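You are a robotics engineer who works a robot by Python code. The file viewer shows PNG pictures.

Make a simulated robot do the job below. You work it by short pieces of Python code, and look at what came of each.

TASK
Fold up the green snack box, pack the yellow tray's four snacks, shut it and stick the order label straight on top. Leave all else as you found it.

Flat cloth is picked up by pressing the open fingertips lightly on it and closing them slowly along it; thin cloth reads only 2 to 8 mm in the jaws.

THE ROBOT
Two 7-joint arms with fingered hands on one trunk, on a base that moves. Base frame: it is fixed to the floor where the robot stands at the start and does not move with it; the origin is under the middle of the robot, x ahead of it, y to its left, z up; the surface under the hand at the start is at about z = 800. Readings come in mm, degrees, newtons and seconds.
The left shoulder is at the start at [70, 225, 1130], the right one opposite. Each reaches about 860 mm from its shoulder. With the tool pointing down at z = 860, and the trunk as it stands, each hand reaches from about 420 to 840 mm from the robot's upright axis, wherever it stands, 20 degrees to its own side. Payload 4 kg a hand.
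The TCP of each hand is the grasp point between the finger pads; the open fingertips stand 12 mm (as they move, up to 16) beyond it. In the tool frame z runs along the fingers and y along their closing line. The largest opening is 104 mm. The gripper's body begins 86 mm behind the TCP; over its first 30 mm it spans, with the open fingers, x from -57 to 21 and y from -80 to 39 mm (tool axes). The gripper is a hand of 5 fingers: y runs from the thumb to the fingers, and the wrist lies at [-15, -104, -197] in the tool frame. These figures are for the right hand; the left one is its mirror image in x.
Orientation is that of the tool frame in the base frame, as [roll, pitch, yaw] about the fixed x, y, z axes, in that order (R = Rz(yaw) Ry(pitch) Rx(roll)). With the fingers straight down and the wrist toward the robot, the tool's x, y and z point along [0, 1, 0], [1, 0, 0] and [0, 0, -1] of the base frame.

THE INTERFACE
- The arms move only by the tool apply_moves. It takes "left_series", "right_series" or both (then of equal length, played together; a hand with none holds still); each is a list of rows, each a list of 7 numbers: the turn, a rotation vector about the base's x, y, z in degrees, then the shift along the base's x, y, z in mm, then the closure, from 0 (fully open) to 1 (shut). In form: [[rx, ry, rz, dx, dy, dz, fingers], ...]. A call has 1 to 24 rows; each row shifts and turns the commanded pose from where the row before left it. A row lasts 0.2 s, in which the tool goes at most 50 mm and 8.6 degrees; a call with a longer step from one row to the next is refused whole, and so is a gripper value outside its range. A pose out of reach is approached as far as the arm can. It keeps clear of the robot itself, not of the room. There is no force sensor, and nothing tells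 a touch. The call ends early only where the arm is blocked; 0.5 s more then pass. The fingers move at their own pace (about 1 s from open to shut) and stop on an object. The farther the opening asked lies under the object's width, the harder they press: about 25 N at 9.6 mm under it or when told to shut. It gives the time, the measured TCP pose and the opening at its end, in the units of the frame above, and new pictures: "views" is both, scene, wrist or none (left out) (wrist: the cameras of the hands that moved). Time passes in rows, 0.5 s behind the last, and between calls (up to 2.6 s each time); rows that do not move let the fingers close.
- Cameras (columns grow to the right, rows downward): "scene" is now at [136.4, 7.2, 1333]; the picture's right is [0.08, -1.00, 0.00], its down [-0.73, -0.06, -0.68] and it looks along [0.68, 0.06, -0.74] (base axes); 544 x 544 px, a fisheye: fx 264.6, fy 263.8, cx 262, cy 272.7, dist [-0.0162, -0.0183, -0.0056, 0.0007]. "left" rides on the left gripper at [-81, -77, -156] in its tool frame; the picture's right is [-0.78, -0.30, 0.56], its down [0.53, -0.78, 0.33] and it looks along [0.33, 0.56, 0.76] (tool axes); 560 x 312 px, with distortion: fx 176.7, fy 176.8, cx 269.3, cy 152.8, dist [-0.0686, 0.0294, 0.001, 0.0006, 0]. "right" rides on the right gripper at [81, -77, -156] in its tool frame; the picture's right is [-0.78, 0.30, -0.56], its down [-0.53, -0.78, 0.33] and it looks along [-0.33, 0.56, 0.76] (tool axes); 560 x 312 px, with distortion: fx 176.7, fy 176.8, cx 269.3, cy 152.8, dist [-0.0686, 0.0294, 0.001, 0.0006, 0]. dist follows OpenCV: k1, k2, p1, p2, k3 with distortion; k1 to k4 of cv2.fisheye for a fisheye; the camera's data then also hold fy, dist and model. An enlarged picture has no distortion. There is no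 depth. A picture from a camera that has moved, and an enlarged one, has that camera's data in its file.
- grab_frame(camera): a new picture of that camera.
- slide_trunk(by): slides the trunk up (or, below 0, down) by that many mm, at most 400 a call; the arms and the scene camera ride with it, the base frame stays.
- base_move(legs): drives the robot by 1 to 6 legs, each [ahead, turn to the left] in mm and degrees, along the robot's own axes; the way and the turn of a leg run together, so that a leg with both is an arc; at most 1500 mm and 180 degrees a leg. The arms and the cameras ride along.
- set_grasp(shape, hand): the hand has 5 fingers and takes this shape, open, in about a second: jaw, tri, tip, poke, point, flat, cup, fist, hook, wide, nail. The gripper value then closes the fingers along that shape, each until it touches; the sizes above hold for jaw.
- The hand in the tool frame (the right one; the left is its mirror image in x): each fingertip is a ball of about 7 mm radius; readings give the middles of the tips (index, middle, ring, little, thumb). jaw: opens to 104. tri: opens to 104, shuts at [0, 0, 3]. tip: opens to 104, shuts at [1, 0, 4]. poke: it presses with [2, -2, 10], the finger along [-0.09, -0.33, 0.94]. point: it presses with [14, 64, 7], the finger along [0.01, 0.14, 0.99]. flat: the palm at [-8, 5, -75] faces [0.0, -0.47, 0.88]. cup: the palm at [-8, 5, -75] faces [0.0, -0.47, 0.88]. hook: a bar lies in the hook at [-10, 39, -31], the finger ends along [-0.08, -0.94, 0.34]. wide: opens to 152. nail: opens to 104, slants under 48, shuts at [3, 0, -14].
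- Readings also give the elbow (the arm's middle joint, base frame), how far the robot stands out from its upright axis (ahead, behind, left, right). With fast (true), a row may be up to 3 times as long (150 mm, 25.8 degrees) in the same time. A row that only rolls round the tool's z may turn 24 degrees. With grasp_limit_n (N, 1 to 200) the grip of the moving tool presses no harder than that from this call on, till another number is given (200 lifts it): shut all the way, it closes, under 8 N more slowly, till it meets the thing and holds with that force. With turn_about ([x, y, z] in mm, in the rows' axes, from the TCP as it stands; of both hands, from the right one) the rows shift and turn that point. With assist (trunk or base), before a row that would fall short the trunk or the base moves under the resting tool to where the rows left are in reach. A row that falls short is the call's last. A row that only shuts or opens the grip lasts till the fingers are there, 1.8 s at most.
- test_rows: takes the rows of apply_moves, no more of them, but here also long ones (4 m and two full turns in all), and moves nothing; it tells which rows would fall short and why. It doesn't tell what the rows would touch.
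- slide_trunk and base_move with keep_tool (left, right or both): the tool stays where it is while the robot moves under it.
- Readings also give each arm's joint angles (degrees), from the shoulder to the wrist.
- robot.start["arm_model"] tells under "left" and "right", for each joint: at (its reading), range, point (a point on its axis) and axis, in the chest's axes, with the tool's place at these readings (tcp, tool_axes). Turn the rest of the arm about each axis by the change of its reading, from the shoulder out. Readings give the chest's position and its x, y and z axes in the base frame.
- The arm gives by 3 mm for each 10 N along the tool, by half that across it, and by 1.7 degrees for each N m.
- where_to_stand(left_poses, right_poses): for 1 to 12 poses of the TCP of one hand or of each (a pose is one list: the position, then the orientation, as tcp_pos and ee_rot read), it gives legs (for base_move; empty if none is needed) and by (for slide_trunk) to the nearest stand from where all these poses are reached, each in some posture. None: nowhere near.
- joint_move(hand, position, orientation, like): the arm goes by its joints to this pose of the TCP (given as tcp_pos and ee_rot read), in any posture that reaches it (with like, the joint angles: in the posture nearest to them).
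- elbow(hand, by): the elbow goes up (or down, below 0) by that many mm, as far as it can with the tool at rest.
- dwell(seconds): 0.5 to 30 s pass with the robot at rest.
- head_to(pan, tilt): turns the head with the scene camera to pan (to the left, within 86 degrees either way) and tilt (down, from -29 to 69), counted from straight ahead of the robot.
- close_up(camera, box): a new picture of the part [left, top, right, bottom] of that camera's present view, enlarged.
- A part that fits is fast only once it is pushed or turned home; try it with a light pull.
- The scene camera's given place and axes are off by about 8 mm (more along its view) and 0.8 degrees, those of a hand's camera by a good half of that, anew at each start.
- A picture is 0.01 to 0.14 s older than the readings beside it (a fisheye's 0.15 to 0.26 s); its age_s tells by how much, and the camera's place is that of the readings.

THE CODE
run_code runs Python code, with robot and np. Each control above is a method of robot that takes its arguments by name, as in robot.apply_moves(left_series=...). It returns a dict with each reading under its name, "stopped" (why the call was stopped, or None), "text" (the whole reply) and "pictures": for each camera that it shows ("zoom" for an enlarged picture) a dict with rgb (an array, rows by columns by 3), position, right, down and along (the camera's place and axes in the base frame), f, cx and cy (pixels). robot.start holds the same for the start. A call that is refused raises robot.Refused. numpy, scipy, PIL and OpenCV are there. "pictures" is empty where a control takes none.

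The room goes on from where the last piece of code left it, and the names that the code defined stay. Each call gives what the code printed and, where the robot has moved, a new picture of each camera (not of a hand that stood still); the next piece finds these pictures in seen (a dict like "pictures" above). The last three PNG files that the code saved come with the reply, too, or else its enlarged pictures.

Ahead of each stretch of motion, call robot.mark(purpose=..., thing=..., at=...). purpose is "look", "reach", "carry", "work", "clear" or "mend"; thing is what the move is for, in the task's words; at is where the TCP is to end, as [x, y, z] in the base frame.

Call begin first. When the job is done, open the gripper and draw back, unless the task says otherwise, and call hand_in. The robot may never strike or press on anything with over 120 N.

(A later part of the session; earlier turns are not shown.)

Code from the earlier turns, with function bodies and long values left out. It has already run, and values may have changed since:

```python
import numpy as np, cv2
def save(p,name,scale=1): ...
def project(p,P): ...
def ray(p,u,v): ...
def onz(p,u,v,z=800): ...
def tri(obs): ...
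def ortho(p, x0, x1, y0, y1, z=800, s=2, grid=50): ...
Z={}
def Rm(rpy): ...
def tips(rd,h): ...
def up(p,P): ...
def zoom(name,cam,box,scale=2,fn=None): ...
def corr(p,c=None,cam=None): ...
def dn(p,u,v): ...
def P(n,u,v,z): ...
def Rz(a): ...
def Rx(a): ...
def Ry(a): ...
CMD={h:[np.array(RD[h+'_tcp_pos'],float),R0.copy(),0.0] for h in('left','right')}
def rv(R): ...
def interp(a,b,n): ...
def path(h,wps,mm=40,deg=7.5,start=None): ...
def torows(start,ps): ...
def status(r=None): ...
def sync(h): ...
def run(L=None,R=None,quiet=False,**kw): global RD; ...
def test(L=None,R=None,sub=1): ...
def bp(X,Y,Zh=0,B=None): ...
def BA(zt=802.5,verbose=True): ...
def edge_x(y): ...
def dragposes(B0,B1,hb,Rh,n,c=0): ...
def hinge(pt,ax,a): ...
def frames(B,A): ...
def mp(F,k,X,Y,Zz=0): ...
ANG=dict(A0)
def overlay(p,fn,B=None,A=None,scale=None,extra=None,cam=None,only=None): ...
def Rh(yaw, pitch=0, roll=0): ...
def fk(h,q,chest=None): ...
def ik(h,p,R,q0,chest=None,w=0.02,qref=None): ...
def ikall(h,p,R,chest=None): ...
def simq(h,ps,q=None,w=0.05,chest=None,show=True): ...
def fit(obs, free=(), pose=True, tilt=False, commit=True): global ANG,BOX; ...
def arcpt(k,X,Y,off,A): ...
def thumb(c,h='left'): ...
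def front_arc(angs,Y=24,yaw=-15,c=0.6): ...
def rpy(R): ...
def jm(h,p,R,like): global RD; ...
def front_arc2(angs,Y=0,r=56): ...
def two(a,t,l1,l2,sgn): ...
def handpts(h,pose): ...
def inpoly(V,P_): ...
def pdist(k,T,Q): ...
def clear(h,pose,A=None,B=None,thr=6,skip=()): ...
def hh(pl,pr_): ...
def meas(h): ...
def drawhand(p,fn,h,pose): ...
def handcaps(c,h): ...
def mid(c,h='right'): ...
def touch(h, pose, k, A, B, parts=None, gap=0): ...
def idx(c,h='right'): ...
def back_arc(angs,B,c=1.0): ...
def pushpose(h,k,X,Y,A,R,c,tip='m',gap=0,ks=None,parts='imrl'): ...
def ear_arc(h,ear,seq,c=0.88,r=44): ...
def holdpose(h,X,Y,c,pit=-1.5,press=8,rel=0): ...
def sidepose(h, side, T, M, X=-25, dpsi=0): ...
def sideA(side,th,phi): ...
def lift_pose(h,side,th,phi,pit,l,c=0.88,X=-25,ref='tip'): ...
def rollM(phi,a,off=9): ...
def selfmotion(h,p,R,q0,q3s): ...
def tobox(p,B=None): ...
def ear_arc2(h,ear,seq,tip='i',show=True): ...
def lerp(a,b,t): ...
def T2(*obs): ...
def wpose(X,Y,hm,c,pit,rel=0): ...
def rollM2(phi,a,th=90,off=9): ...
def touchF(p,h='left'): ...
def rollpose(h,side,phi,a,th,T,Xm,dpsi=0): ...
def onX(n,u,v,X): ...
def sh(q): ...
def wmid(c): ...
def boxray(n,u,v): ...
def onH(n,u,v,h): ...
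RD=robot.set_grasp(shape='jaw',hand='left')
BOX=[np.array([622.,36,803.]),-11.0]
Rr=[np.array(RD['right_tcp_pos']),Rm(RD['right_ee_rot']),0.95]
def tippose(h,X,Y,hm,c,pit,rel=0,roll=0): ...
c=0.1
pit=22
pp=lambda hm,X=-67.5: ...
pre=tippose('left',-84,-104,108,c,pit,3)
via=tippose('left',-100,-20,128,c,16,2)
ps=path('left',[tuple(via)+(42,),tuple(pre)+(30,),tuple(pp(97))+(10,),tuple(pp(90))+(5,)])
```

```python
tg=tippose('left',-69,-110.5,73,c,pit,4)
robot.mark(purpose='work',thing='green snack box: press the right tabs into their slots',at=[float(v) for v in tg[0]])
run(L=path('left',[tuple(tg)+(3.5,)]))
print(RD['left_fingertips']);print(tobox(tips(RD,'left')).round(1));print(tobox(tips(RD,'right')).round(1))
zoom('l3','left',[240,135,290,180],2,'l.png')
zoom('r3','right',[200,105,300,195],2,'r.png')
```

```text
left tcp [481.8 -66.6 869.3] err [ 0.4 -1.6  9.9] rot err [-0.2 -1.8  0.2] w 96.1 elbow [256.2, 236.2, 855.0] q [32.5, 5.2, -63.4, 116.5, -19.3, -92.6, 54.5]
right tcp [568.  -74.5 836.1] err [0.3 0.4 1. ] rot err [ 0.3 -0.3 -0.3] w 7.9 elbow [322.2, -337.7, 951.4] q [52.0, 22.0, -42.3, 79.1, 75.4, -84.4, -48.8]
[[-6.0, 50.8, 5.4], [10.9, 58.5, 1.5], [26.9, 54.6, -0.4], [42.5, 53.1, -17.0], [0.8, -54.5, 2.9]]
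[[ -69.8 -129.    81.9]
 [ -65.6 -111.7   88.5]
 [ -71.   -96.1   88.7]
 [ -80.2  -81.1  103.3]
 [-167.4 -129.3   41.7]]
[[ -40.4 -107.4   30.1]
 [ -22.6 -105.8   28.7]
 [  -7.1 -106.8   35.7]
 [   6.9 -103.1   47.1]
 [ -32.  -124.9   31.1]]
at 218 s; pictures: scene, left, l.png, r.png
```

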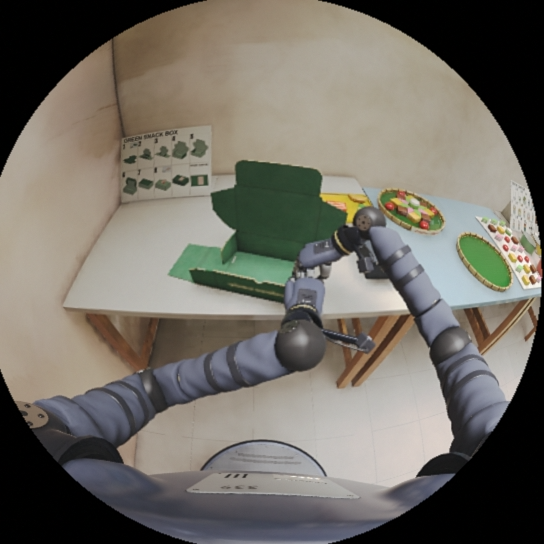

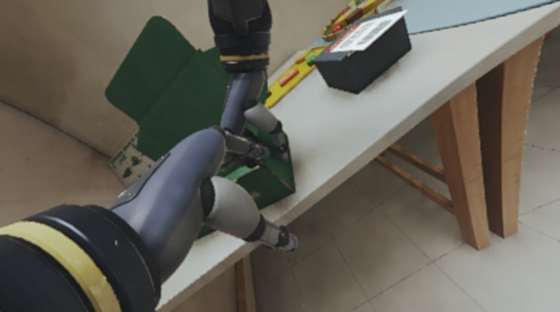

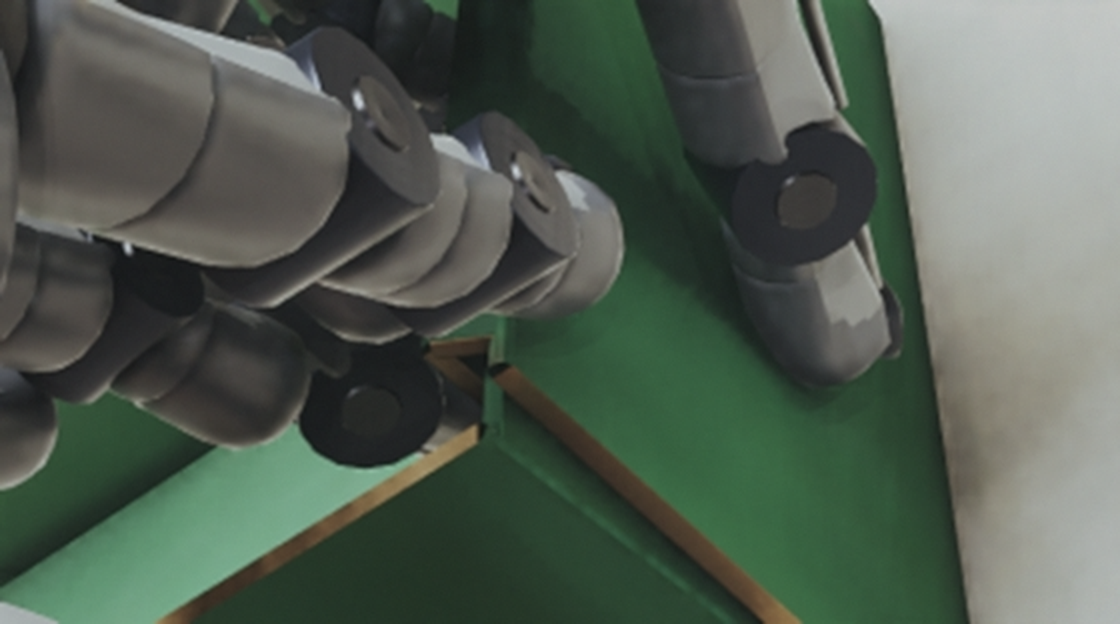

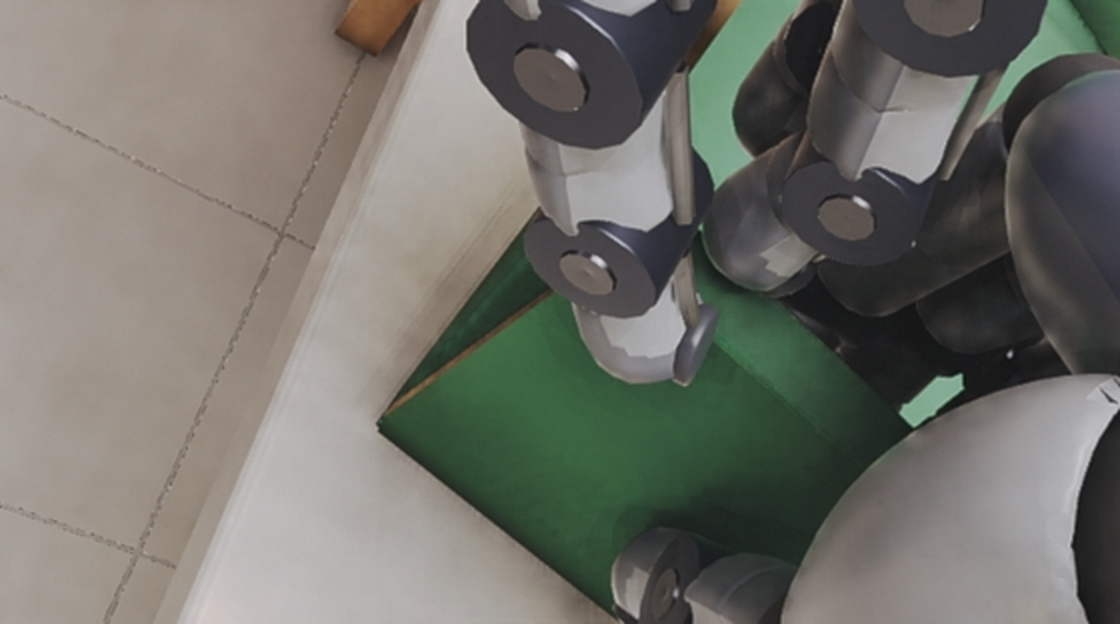

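```python
print([tuple(sh(onX('l3',u,v,-73))) for u,v in [(490,339),(430,344)]])
run(R=[[CMD['right'][0]+[0,0,-1],CMD['right'][1],1.0]],grasp_limit_n=11,quiet=True)
tg=tippose('left',-70,-110.5,66,c,pit,4)
run(L=path('left',[tuple(tg)+(2.5,)]))
print(RD['left_fingertips']);print(tobox(tips(RD,'left')).round(1));print(tobox(tips(RD,'right')).round(1))
zoom('l3','left',[240,135,290,180],2,'l.png')
zoom('r3','right',[200,105,300,195],2,'r.png')
```

```text
[(np.float64(-1.2), np.float64(78.6)), (np.float64(3.5), np.float64(81.5))]
left tcp [481.6 -67.  867.5] err [ 1.1 -2.2 15.1] rot err [-0.5 -3.   0.2] w 96.5 elbow [251.9, 238.1, 856.8] q [31.9, 5.7, -64.1, 116.4, -21.0, -91.4, 55.2]
right tcp [566.7 -75.  835.4] err [-1.  -0.1  1.3] rot err [ 0.3 -0.4 -0.3] w 8.4 elbow [322.2, -337.7, 951.4] q [51.9, 22.1, -42.4, 79.3, 75.3, -84.3, -48.7]
[[-6.0, 50.8, 5.4], [10.6, 57.6, 3.3], [26.9, 54.6, -0.4], [42.5, 53.1, -17.0], [0.8, -54.5, 2.9]]
[[ -70.2 -129.4   81.1]
 [ -66.2 -112.4   85.8]
 [ -71.6  -96.5   87.9]
 [ -81.1  -81.5  102.3]
 [-167.  -129.7   38.8]]
[[ -41.1 -106.7   28.5]
 [ -23.7 -105.9   28.8]
 [  -7.8 -102.    32.6]
 [   5.7 -103.8   46.5]
 [ -31.9 -127.3   30.9]]
at 220 s; pictures: scene, l.png, r.png
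```

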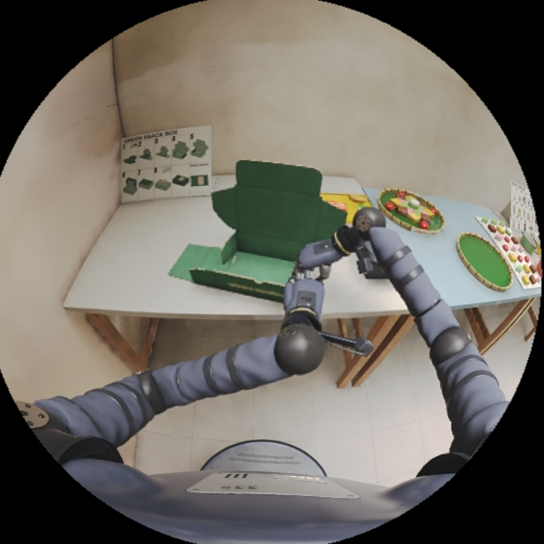

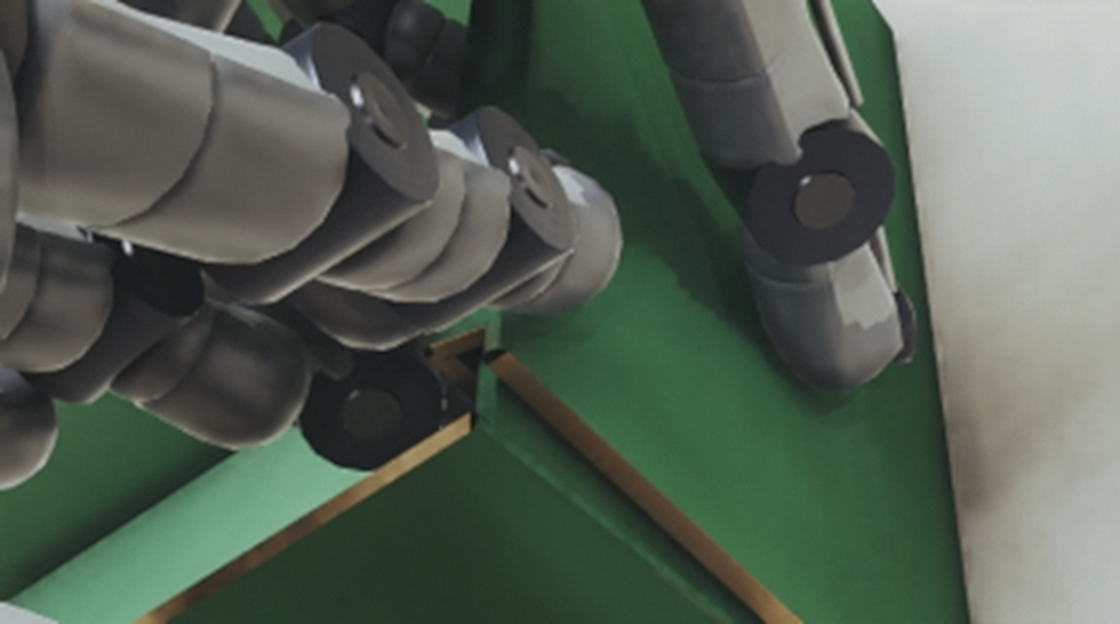

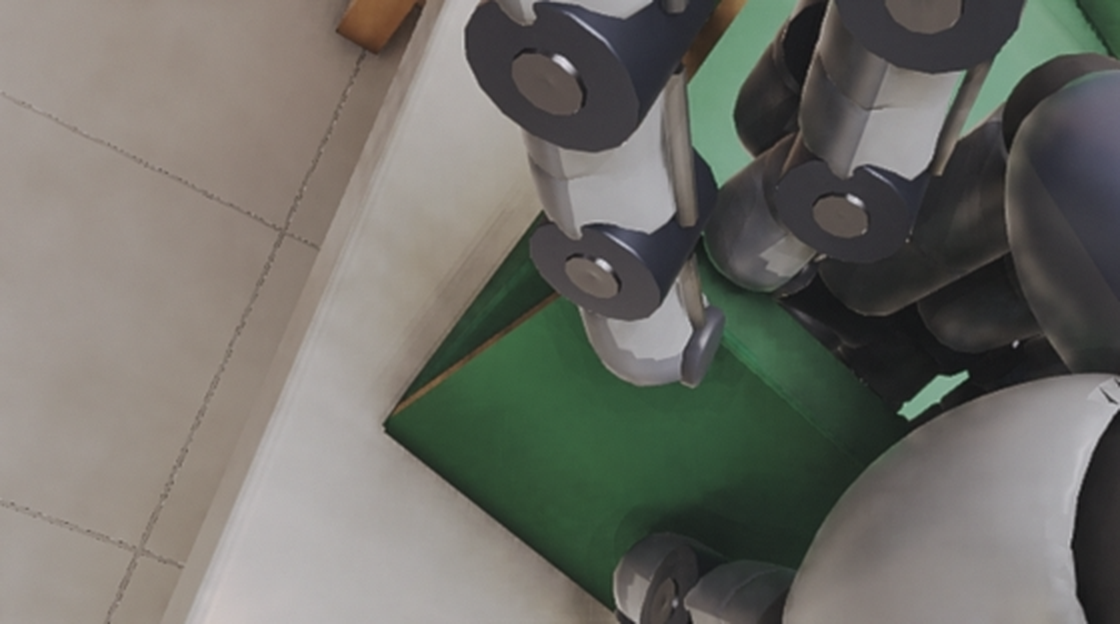

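```python
zoom('l4','left',[256,153,274,167],2,'l.png')
print([tuple(sh(onX('l3',u,v,-73))) for u,v in [(484,328),(431,346)]])
```

```text
[(np.float64(-0.8), np.float64(80.0)), (np.float64(4.4), np.float64(81.4))]
at 220 s; pictures: l.png
```

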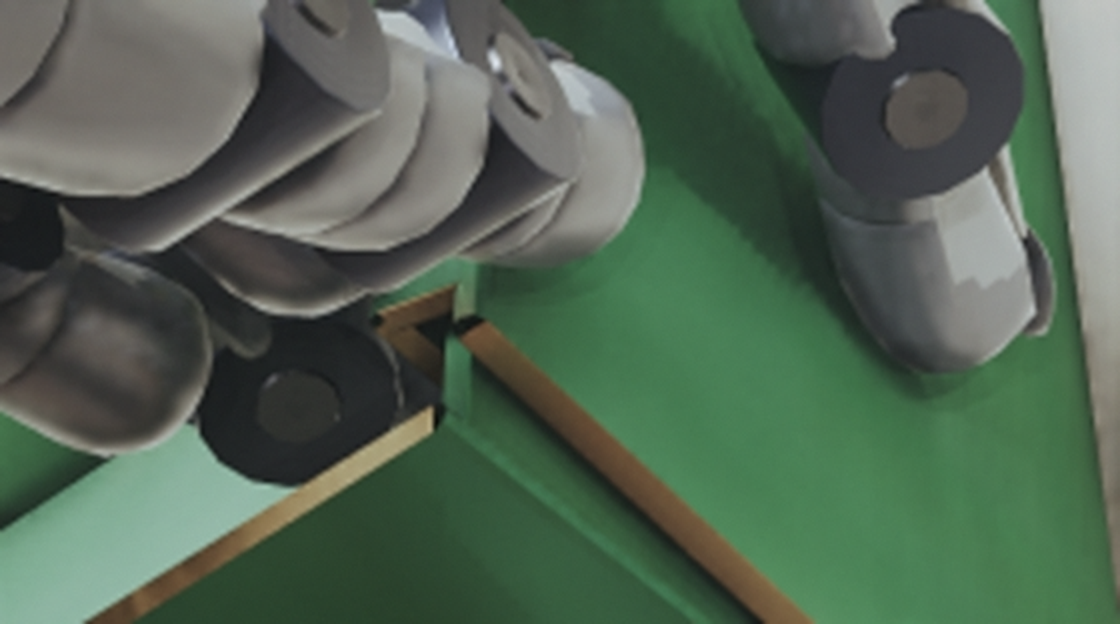

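```python
tg=tippose('left',-70.5,-110,59,c,pit,4)
run(L=path('left',[tuple(tg)+(2.5,)]))
print(RD['left_fingertips']);print(tobox(tips(RD,'left')).round(1));print(tobox(tips(RD,'right')).round(1))
zoom('l4','left',[256,153,274,167],2,'l.png')
```

```text
left tcp [482.2 -66.6 865.5] err [ 2.1 -2.4 20.1] rot err [-0.7 -4.   0.3] w 96.4 elbow [248.3, 245.1, 853.9] q [31.4, 6.1, -64.5, 116.4, -22.1, -90.4, 55.9]
right tcp [566.4 -74.9 835.3] err [-1.3 -0.   1.2] rot err [ 0.3 -0.4 -0.3] w 8.3 elbow [322.2, -337.7, 951.4] q [51.9, 22.1, -42.4, 79.3, 75.3, -84.3, -48.7]
[[-6.0, 50.8, 5.4], [11.1, 58.8, 3.3], [26.9, 54.6, -0.4], [42.5, 53.1, -17.0], [0.8, -54.5, 2.9]]
[[ -70.1 -128.8   80. ]
 [ -65.1 -111.3   85.4]
 [ -71.6  -95.9   86.8]
 [ -81.4  -80.9  101. ]
 [-165.9 -129.3   35.9]]
[[ -41.4 -106.7   28.4]
 [ -24.  -105.8   28.7]
 [  -8.1 -102.    32.5]
 [   5.4 -103.8   46.4]
 [ -32.2 -127.2   30.8]]
at 221 s; pictures: scene, l.png
```

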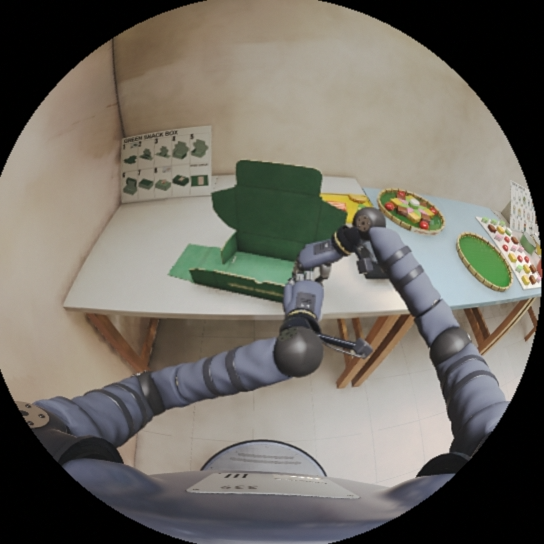

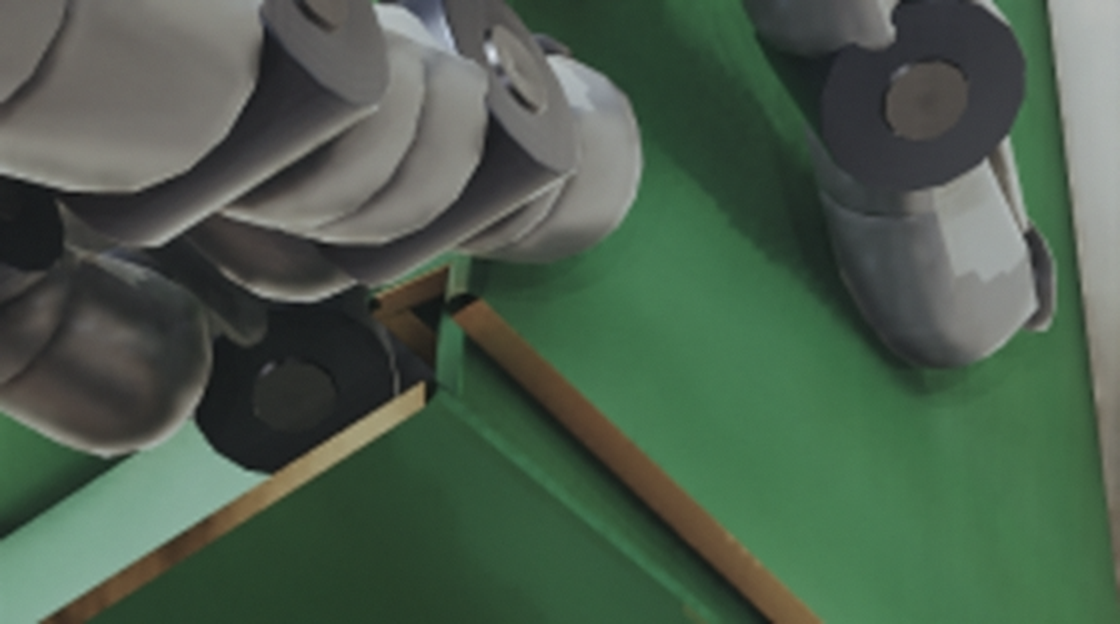

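```python
w=tippose('left',-100,-40,125,c,16,2)
robot.mark(purpose='clear',thing='green snack box: top of the right inner wall',at=[float(v) for v in w[0]])
run(L=path('left',[tuple(pp(97))+(14,),tuple(pre)+(20,),tuple(w)+(35,)]))
zoom('s3','scene',[290,275,330,315],2,'s.png')
zoom('l','left',[180,0,560,270],2,'l.png')
zoom('r3','right',[200,115,270,175],2,'r.png')
```

```text
left tcp [464.4  11.9 918.7] err [ 0.7 -0.4  1.9] rot err [-0.1  0.  -0.1] w 95.4 elbow [267.2, 277.4, 871.6] q [35.3, 11.7, -50.1, 130.8, -1.1, -105.0, 44.4]
right tcp [566.9 -74.5 834.9] err [-0.8  0.4  0.8] rot err [ 0.4 -0.1 -0.2] w 8.0 elbow [323.1, -335.4, 945.7] q [51.9, 22.1, -42.4, 79.5, 75.5, -84.6, -48.5]
at 223 s; pictures: scene, left, s.png, l.png, r.png
```

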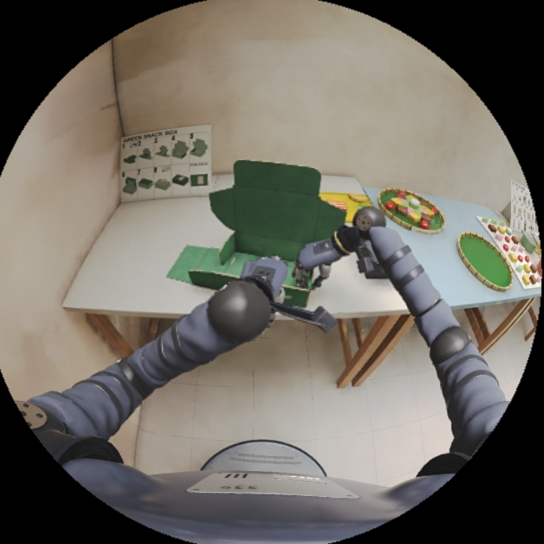

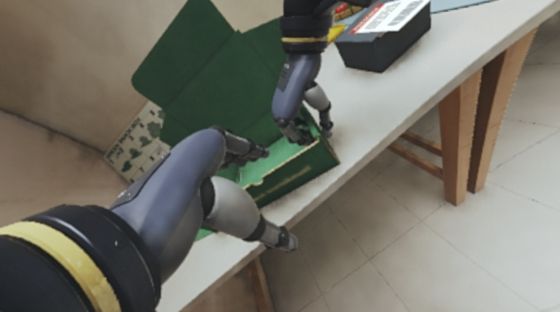

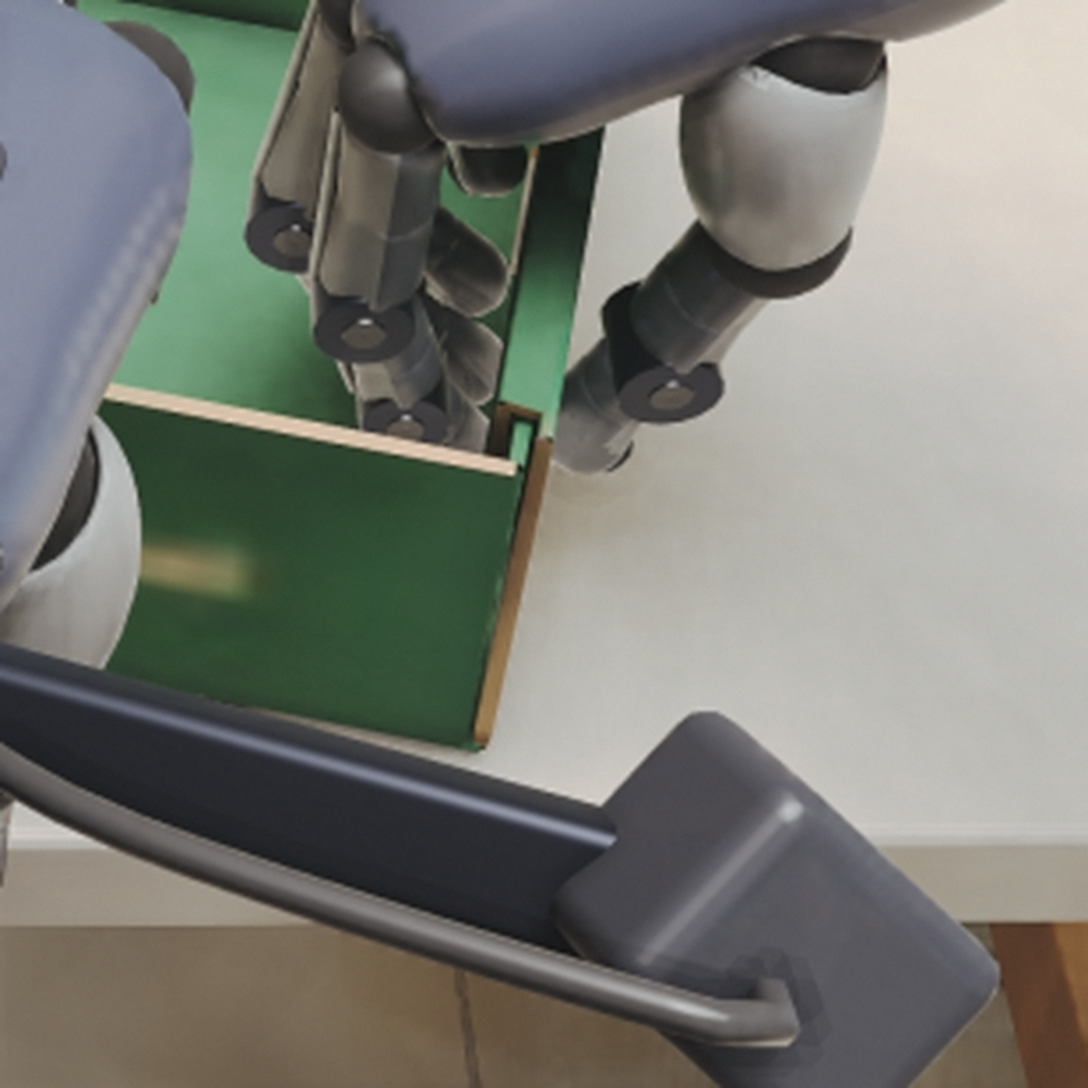

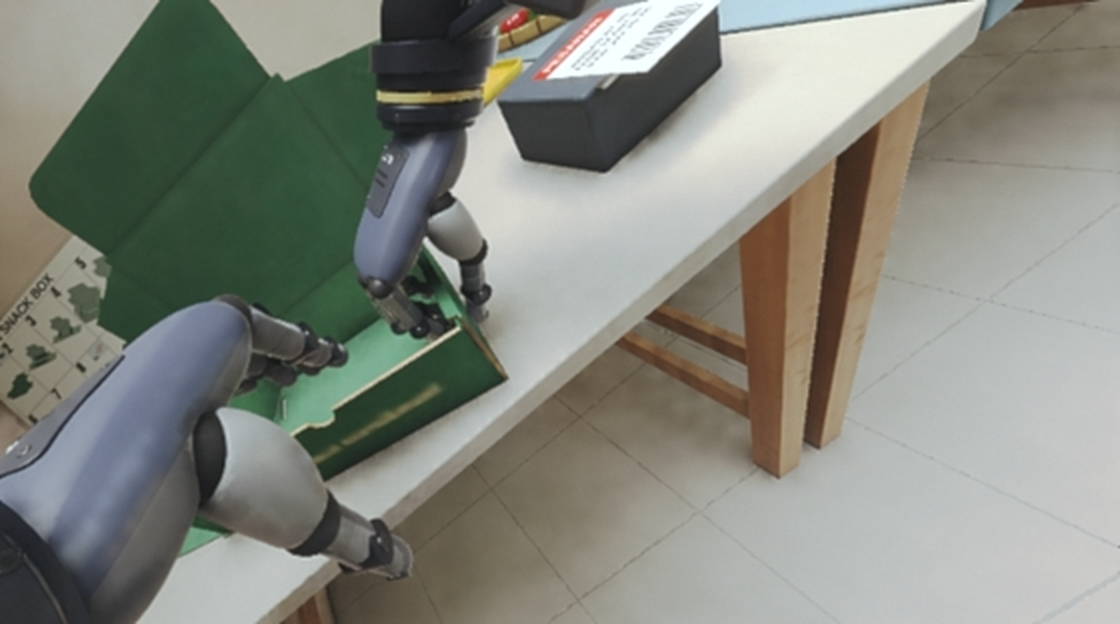

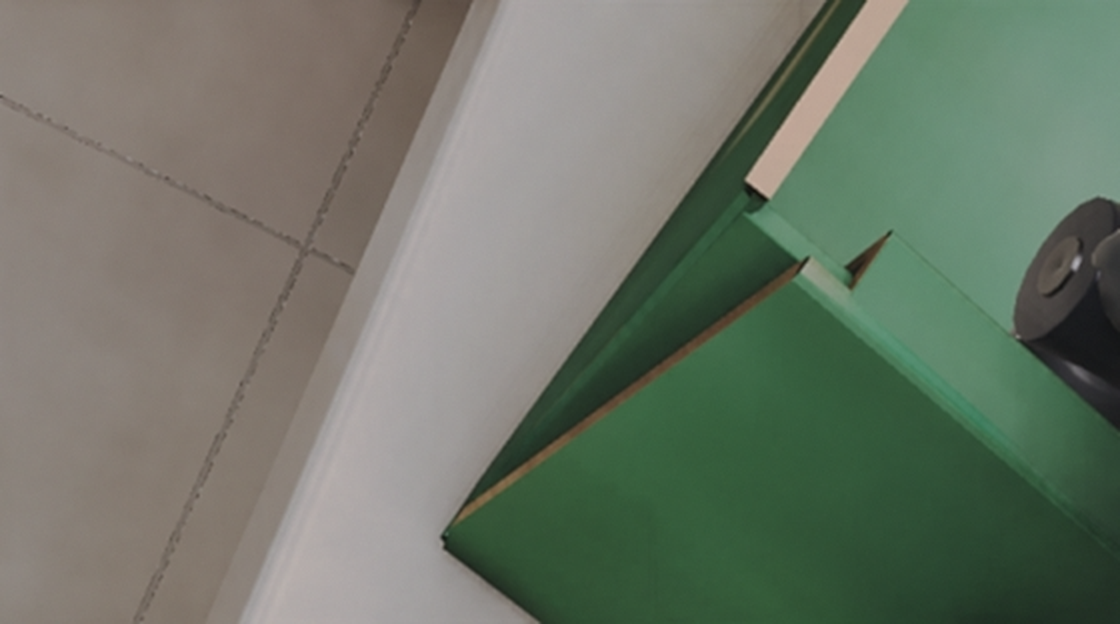

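```python
robot.mark(purpose='work',thing='green snack box: check that the right tabs hold',at=[float(v) for v in CMD['right'][0]])
run(R=[[CMD['right'][0],CMD['right'][1],0.8]],grasp_limit_n=200)
print(tobox(tips(RD,'right')).round(1))
zoom('s3','scene',[290,265,340,315],2,'s.png')
zoom('l3','left',[285,100,345,180],2,'l.png')
zoom('r3','right',[200,115,300,225],2,'r.png')
```

```text
left tcp [465.2  11.2 919.4] err [ 1.5 -1.1  2.6] rot err [-0.  -0.   0.1] w 95.4 elbow [270.7, 276.8, 870.0] q [35.3, 11.6, -50.2, 130.7, -1.3, -105.0, 44.4]
right tcp [569.1 -74.6 834.4] err [1.4 0.3 0.3] rot err [ 0.4 -0.1 -0.2] w 22.9 elbow [326.1, -332.9, 950.6] q [51.9, 22.1, -42.4, 79.3, 75.4, -84.4, -48.7]
[[ -40.3 -100.3   27.1]
 [ -23.1  -98.9   27.1]
 [  -7.5  -95.7   29.9]
 [   6.9  -90.    44.8]
 [ -29.7 -134.8   30.1]]
at 225 s; pictures: scene, right, s.png, l.png, r.png
```

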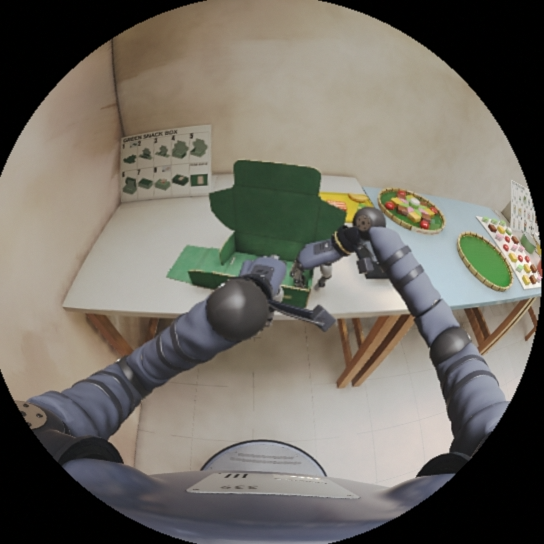

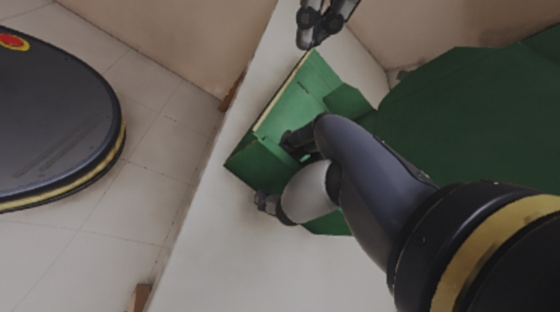

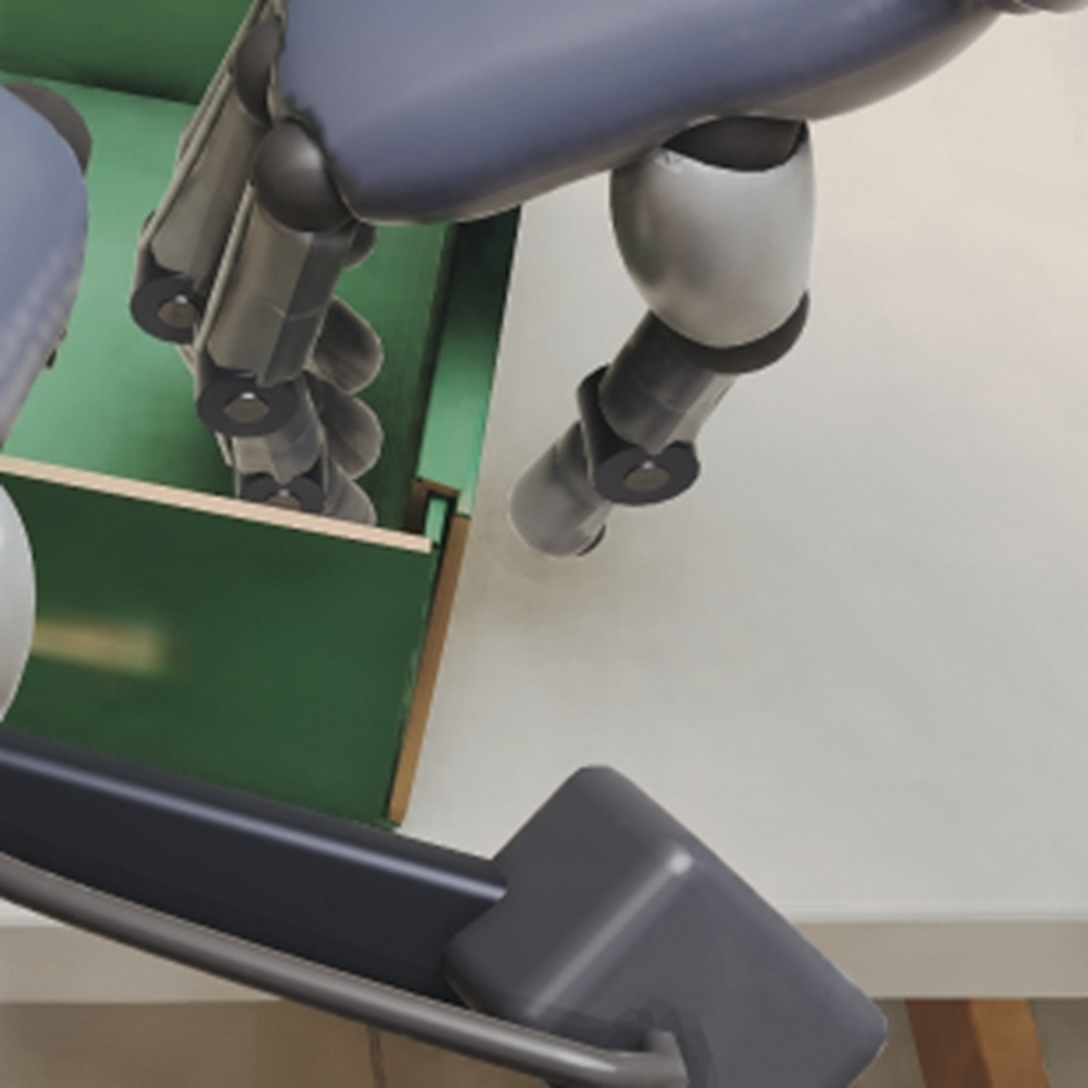

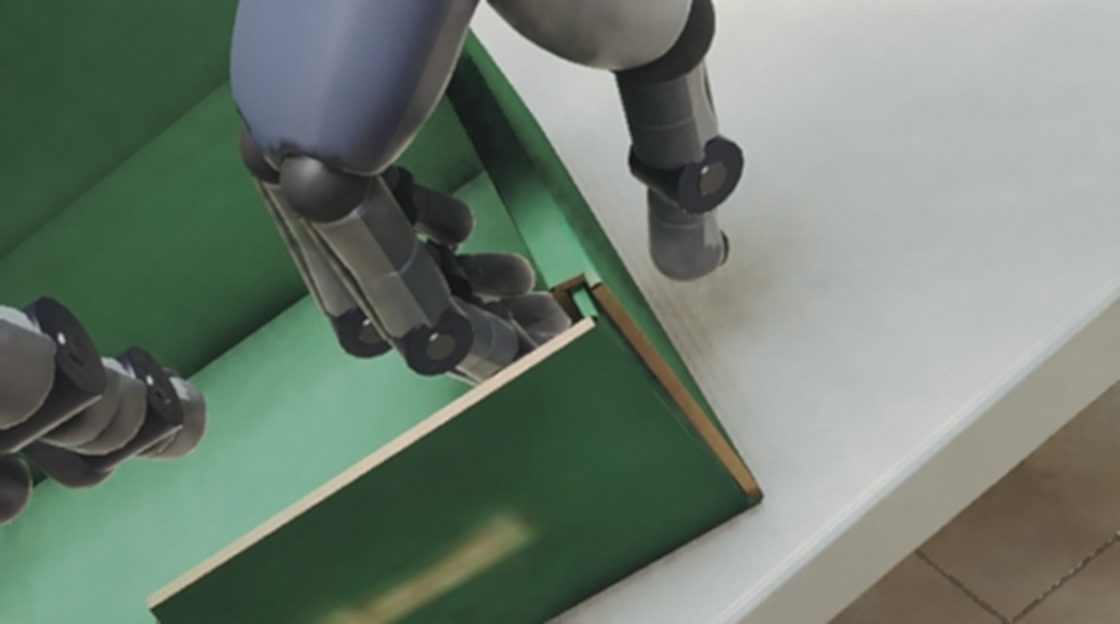

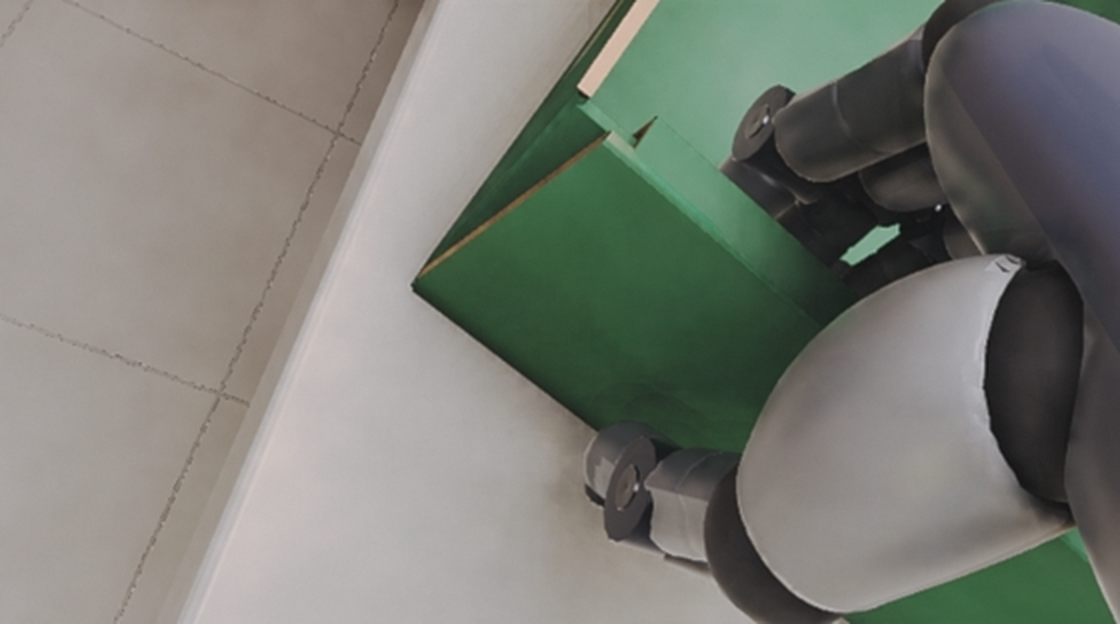

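```python
ANG.update(SR=90,TR=76,IR=104)
zoom('s','scene',[150,170,370,390],2)
overlay(Z['s'],'s.png')
```

```text
at 225 s; pictures: s.png
```

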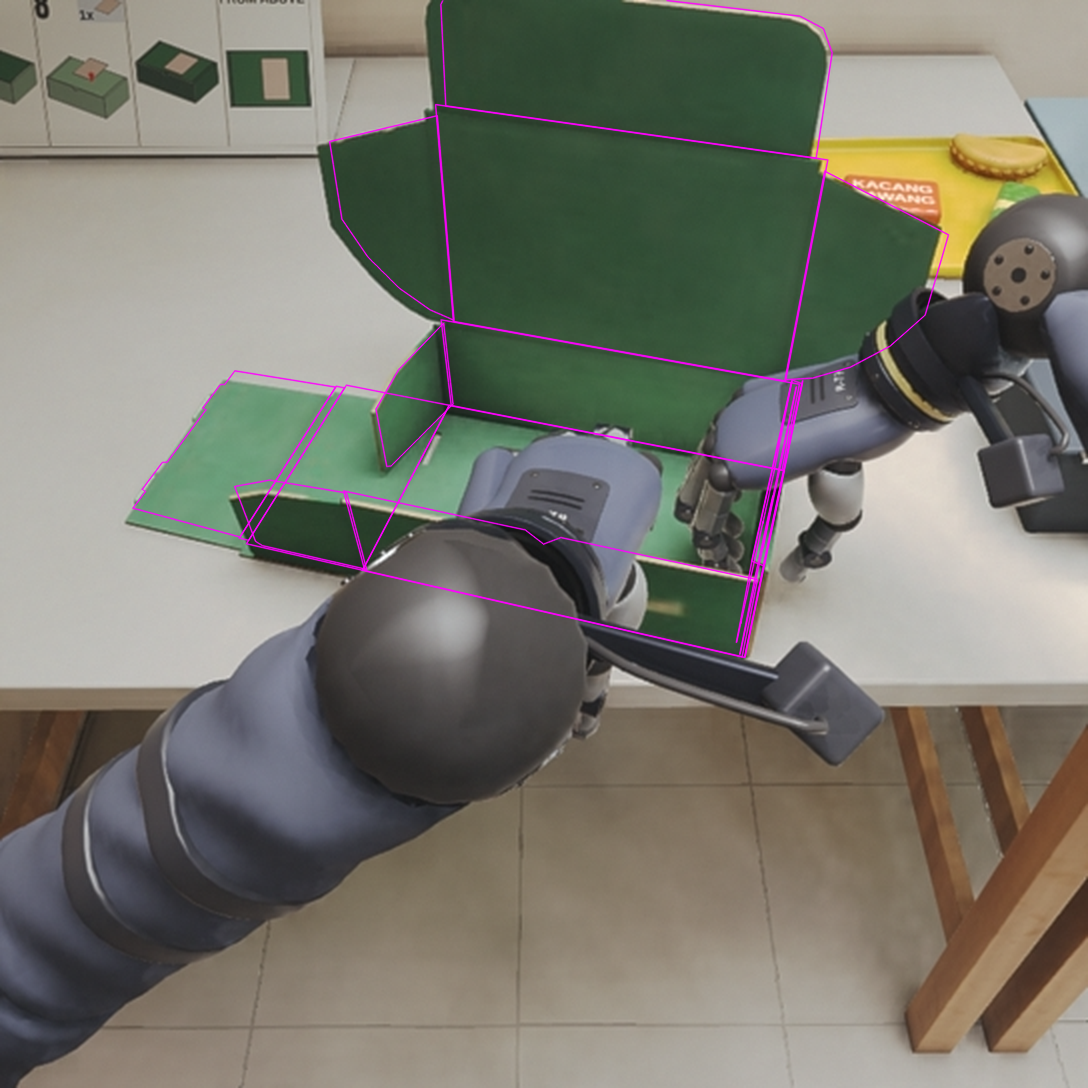

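```python
fit([('s',747,656,'base',-78,-117.5),('s',448,412,'base',78,116),('s',439,436,'base',57,111.5),('s',126,522,'IL',-70.5,279.5),('s',229,378,'IL',70.5,279.5),('s',318,147,'dL',272,176),('s',941,231,'dR',272,-176),('s',385,470,'eBL',81,186),('s',230,497,'eFL',-136,188),('s',757,579,'F',-154.3,-116),('s',766,572,'SR',-78,-195.5)],free=['F','B','eBL','lid'])
Bnow=[BOX[0].copy(),BOX[1]]
hb=np.array([-30,-115.0,42]);Rrel=Rh(90,0)
B2=[np.array([571.,-40,803.]),41.0]
grip=[bp(*hb),Rz(BOX[1])@Rrel,0.86]
# the pinch lags by about 8 degrees: turn the hand further about the pinch itself
pe=bp(*hb,B=B2);n=16;drag=[]
for t in np.arange(1,n+1)/n:
    B=[Bnow[0]+(B2[0]-Bnow[0])*t,Bnow[1]+(B2[1]-Bnow[1])*t]
    drag.append([bp(*hb,B=B)+[0,0,0.5],Rz(B[1]+8*min(1,t*3))@Rrel,1.0])
print(drag[-1][0]);simq('right',drag[1::3]+[drag[-1]]);r=test(R=[grip]+drag)
BOX=B2;ANG.update(F=86,B=90)
seqF=[(-14,86,-45,50,46),(0,86,-45,50,45),(22,88,-50,50,45),(45,90,-58,50,46),(68,89,-68,51,48),(90,87,-78,53,46),(112,86,-84,55,43),(134,86,-88,57,40)]
FP=ear_arc('left','eFL',seqF,r=46)
simq('left',[lerp(CMD['left'],FP[0],0.5)]+FP)
BOX=Bnow
```

```text
box [620.1  34.8 803. ] [-10.] {'F': np.float64(86.1), 'B': np.float64(88.9), 'eBL': np.float64(74.6), 'lid': np.float64(2.7)} res [1.2 3.  2.9 1.  4.  0.9 1.2 0.  0.2 1.8 0.9]
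[ 623.80550093 -146.4733726   845.5       ]
0 [ 54.  22. -41.  76.  78. -87. -53.] 0.0 [ 330. -339.  958.]
1 [ 58.  20. -42.  65.  83. -94. -71.] 0.0 [ 347. -325.  977.]
2 [  63.   17.  -44.   54.   84. -100.  -85.] 0.0 [ 362. -310.  997.]
3 [  68.   13.  -46.   41.   84. -105.  -99.] 0.0 [ 377. -289. 1021.]
4 [  75.    7.  -49.   23.   81. -109. -116.] 0.1 [ 392. -252. 1056.]
5 [  80.    1.  -52.    8.   79. -109. -130.] 4.9 [ 398. -216. 1085.]
right hand would fall short: row 17 (row 17: the arm is stretched; short by 4.0 mm and 3.0 degrees; the last pose is in reach with the trunk moved by -100.0 mm; with assist the robot looks for a place from which the rows are in reach)
right fingertips at the last pose, as now bent (base frame): [[606.0, -139.0, 843.0], [618.0, -127.0, 843.0], [627.0, -115.0, 846.0], [636.0, -102.0, 860.0], [637.0, -158.0, 845.0]]
-14 [367. -16. 838.] eFL:l3(out)-0
0 [378.   4. 840.] eFL:l3(out)-3,r3(out)0,r2(out)1
22 [394.  23. 841.] eFL:r3(out)0,r2(out)2,l3(out)3
45 [416.  35. 841.] eFL:r3(out)0,m3(out)2,m2(out)2,r2(out)3
68 [435.  37. 842.] eFL:m3(out)-0,i3(out)0,m2(out)0,r3(out)2
90 [447.  31. 843.] eFL:i3(out)0,m3(out)3,i2(out)4,m2(out)4
112 [454.  22. 843.] eFL:i3(out)0,i2(out)4
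134 [460.  12. 843.] eFL:i3(out)-0,i2(out)4
0 [ 24.  18. -72. 135. -35. -94.  58.] 0.1 [209. 310. 842.]
1 [ 19.  20. -90. 125. -68. -92.  76.] 0.0 [171. 319. 829.]
2 [ 20.  24. -89. 127. -67. -90.  78.] 0.0 [175. 341. 838.]
3 [ 23.  32. -88. 130. -62. -84.  81.] 0.0 [184. 381. 862.]
4 [ 28.  41. -87. 131. -57. -72.  87.] 0.0 [194. 423. 896.]
5 [ 33.  47. -87. 129. -56. -57.  95.] 0.0 [201. 453. 931.]
6 [ 37.  51. -86. 125. -62. -42. 106.] 0.0 [205. 468. 951.]
7 [ 38.  51. -86. 121. -71. -35. 117.] 0.0 [210. 468. 956.]
8 [ 40.  50. -86. 117. -80. -31. 127.] 0.0 [217. 463. 955.]
at 225 s; pictures: scene
```

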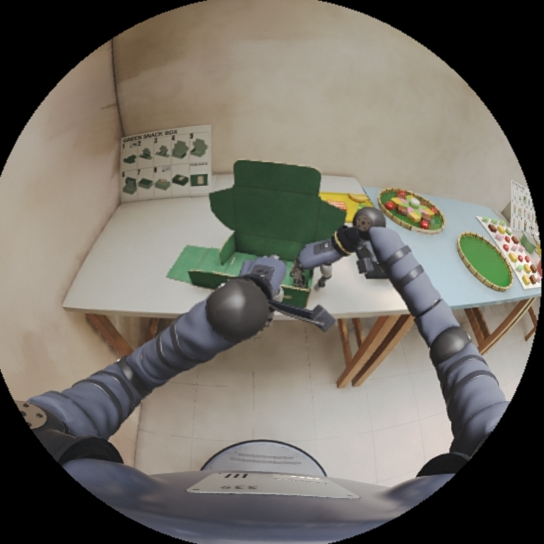

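```python
for lean,X in[(-10,-36),(-16,-36),(-16,-25)]:
    hb=np.array([X,-115.0,42]);Rrel=Rh(90,0)@Ry(lean)
    grip=[bp(*hb),Rz(BOX[1])@Rrel,0.8];drag=[]
    for t in np.arange(1,n+1)/n:
        B=[Bnow[0]+(B2[0]-Bnow[0])*t,Bnow[1]+(B2[1]-Bnow[1])*t]
        drag.append([bp(*hb,B=B)+[0,0,0.5],Rz(B[1]+8*min(1,t*3))@Rrel,1.0])
    print(lean,X,clear('right',grip,thr=4));q=simq('right',drag[1::3]+[drag[-1]],show=False)[-1];print(q.round(),fk('right',q)[2][3].round())
r=test(L=path('left',[(FP[0][0]+[0,0,90],FP[0][1],0.88)]+[tuple(x) for x in FP]))
```

```text
-10 -36 
[  70.   14.  -47.   36.   85. -107. -122.] [ 380. -290. 1032.]
-16 -36 
[  66.   17.  -44.   44.   87. -105. -122.] [ 369. -312. 1015.]
-16 -25 
[  68.   15.  -45.   39.   86. -104. -124.] [ 375. -299. 1023.]
left hand would fall short: row 5 (row 5: the arm would meet the robot's body; short by 20.0 mm and 7.0 degrees; another posture of the arm reaches the last pose; with assist the robot looks for a place from which the rows are in reach)
left fingertips at the last pose, as now bent (base frame): [[478.0, -15.0, 882.0], [492.0, -4.0, 887.0], [501.0, 9.0, 890.0], [503.0, 31.0, 898.0], [442.0, 32.0, 796.0]]
at 225 s; pictures: scene
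```

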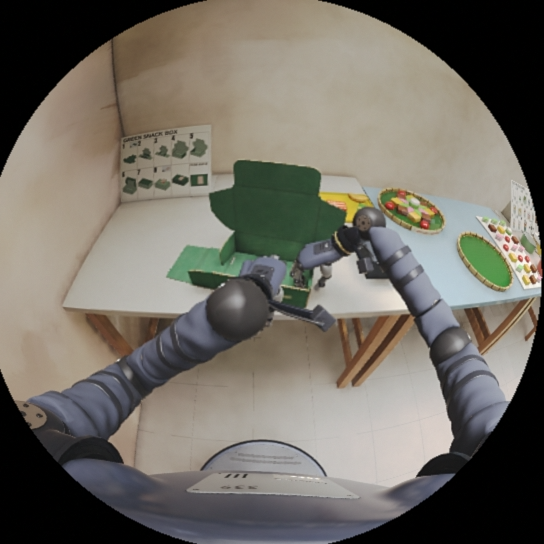

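```python
BOX=Bnow;ANG.update(F=86,B=89,lid=2,eBL=74)
seqF=[(-14,86,-22,44,50),(0,86,-22,44,50),(22,86,-30,44,50),(45,87,-42,45,50),(68,87,-54,47,50),(90,86,-66,50,48),(112,86,-76,53,45),(136,85,-82,56,42)]
FP=ear_arc('left','eFL',seqF,r=46)
v1=[bp(-150,70,105),Rh(BOX[1]-10,28),0.5]
v2=[FP[0][0]+Rz(BOX[1])@[-16,0,22],FP[0][1],0.88]
ap=path('left',[tuple(v1)+(40,),tuple(v2)+(35,),tuple(FP[0])+(16,)])
print([clear('left',x,thr=4) for x in ap])
simq('left',ap[1::2]+FP)
r=test(L=ap+path('left',[tuple(x)+(20,) for x in FP[1:]],start=ap[-1]))
```

```text
-14 [523. 207. 840.] eFL:r3(out)-0,r2(out)1,l3(out)3
0 [539. 210. 841.] eFL:r3(out)-0,r2(out)1,m2(out)2,m3(out)3
22 [560. 210. 843.] eFL:m2(out)-0,m3(out)1,r3(out)2,r2(out)4
45 [579. 202. 844.] eFL:m2(out)0,m3(out)1,i3(out)2,i2(out)2
68 [592. 190. 844.] eFL:i3(out)0,i2(out)2,m2(out)2,m3(out)3
90 [596. 177. 845.] eFL:i3(out)0,i2(out)3
112 [596. 164. 844.] eFL:i3(out)-0,i2(out)3
136 [590. 150. 844.] eFL:i3(out)0,i2(out)3
['', '', '', '', '', '', '', '']
0 [ 25.  33. -39. 138.   8. -81.  41.] 0.1 [205. 391. 877.]
1 [ 10.  53. -28. 135.  14. -45.  41.] 0.1 [124. 481. 929.]
2 [ -4.  61. -20. 121.  13.  -8.  40.] 0.1 [ 79. 508. 961.]
3 [  1.  58. -25. 116.  12.  -6.  39.] 0.0 [ 91. 499. 947.]
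4 [  1.  58. -25. 116.  12.  -6.  39.] 0.0 [ 91. 499. 947.]
5 [  6.  58. -29. 113.  13.  -5.  39.] 0.0 [106. 500. 951.]
6 [ 26.  64. -50. 105.  12.   7.  48.] 0.1 [151. 514. 993.]
7 [ 44.  62. -67.  92.  -0.  24.  64.] 0.1 [ 195.  506. 1011.]
8 [ 51.  55. -72.  78.  -6.  42.  69.] 0.0 [ 234.  484. 1007.]
9 [ 56.  47. -74.  63.  -9.  61.  70.] 0.0 [273. 451. 999.]
10 [ 59.  38. -76.  47. -10.  78.  69.] 0.1 [307. 410. 992.]
11 [ 60.  31. -76.  37. -10.  88.  68.] 0.0 [326. 378. 987.]
every row is in reach
left fingertips at the last pose, as now bent (base frame): [[584.0, 118.0, 882.0], [601.0, 116.0, 888.0], [617.0, 118.0, 891.0], [634.0, 133.0, 899.0], [592.0, 178.0, 798.0]]
at 225 s; pictures: scene
```

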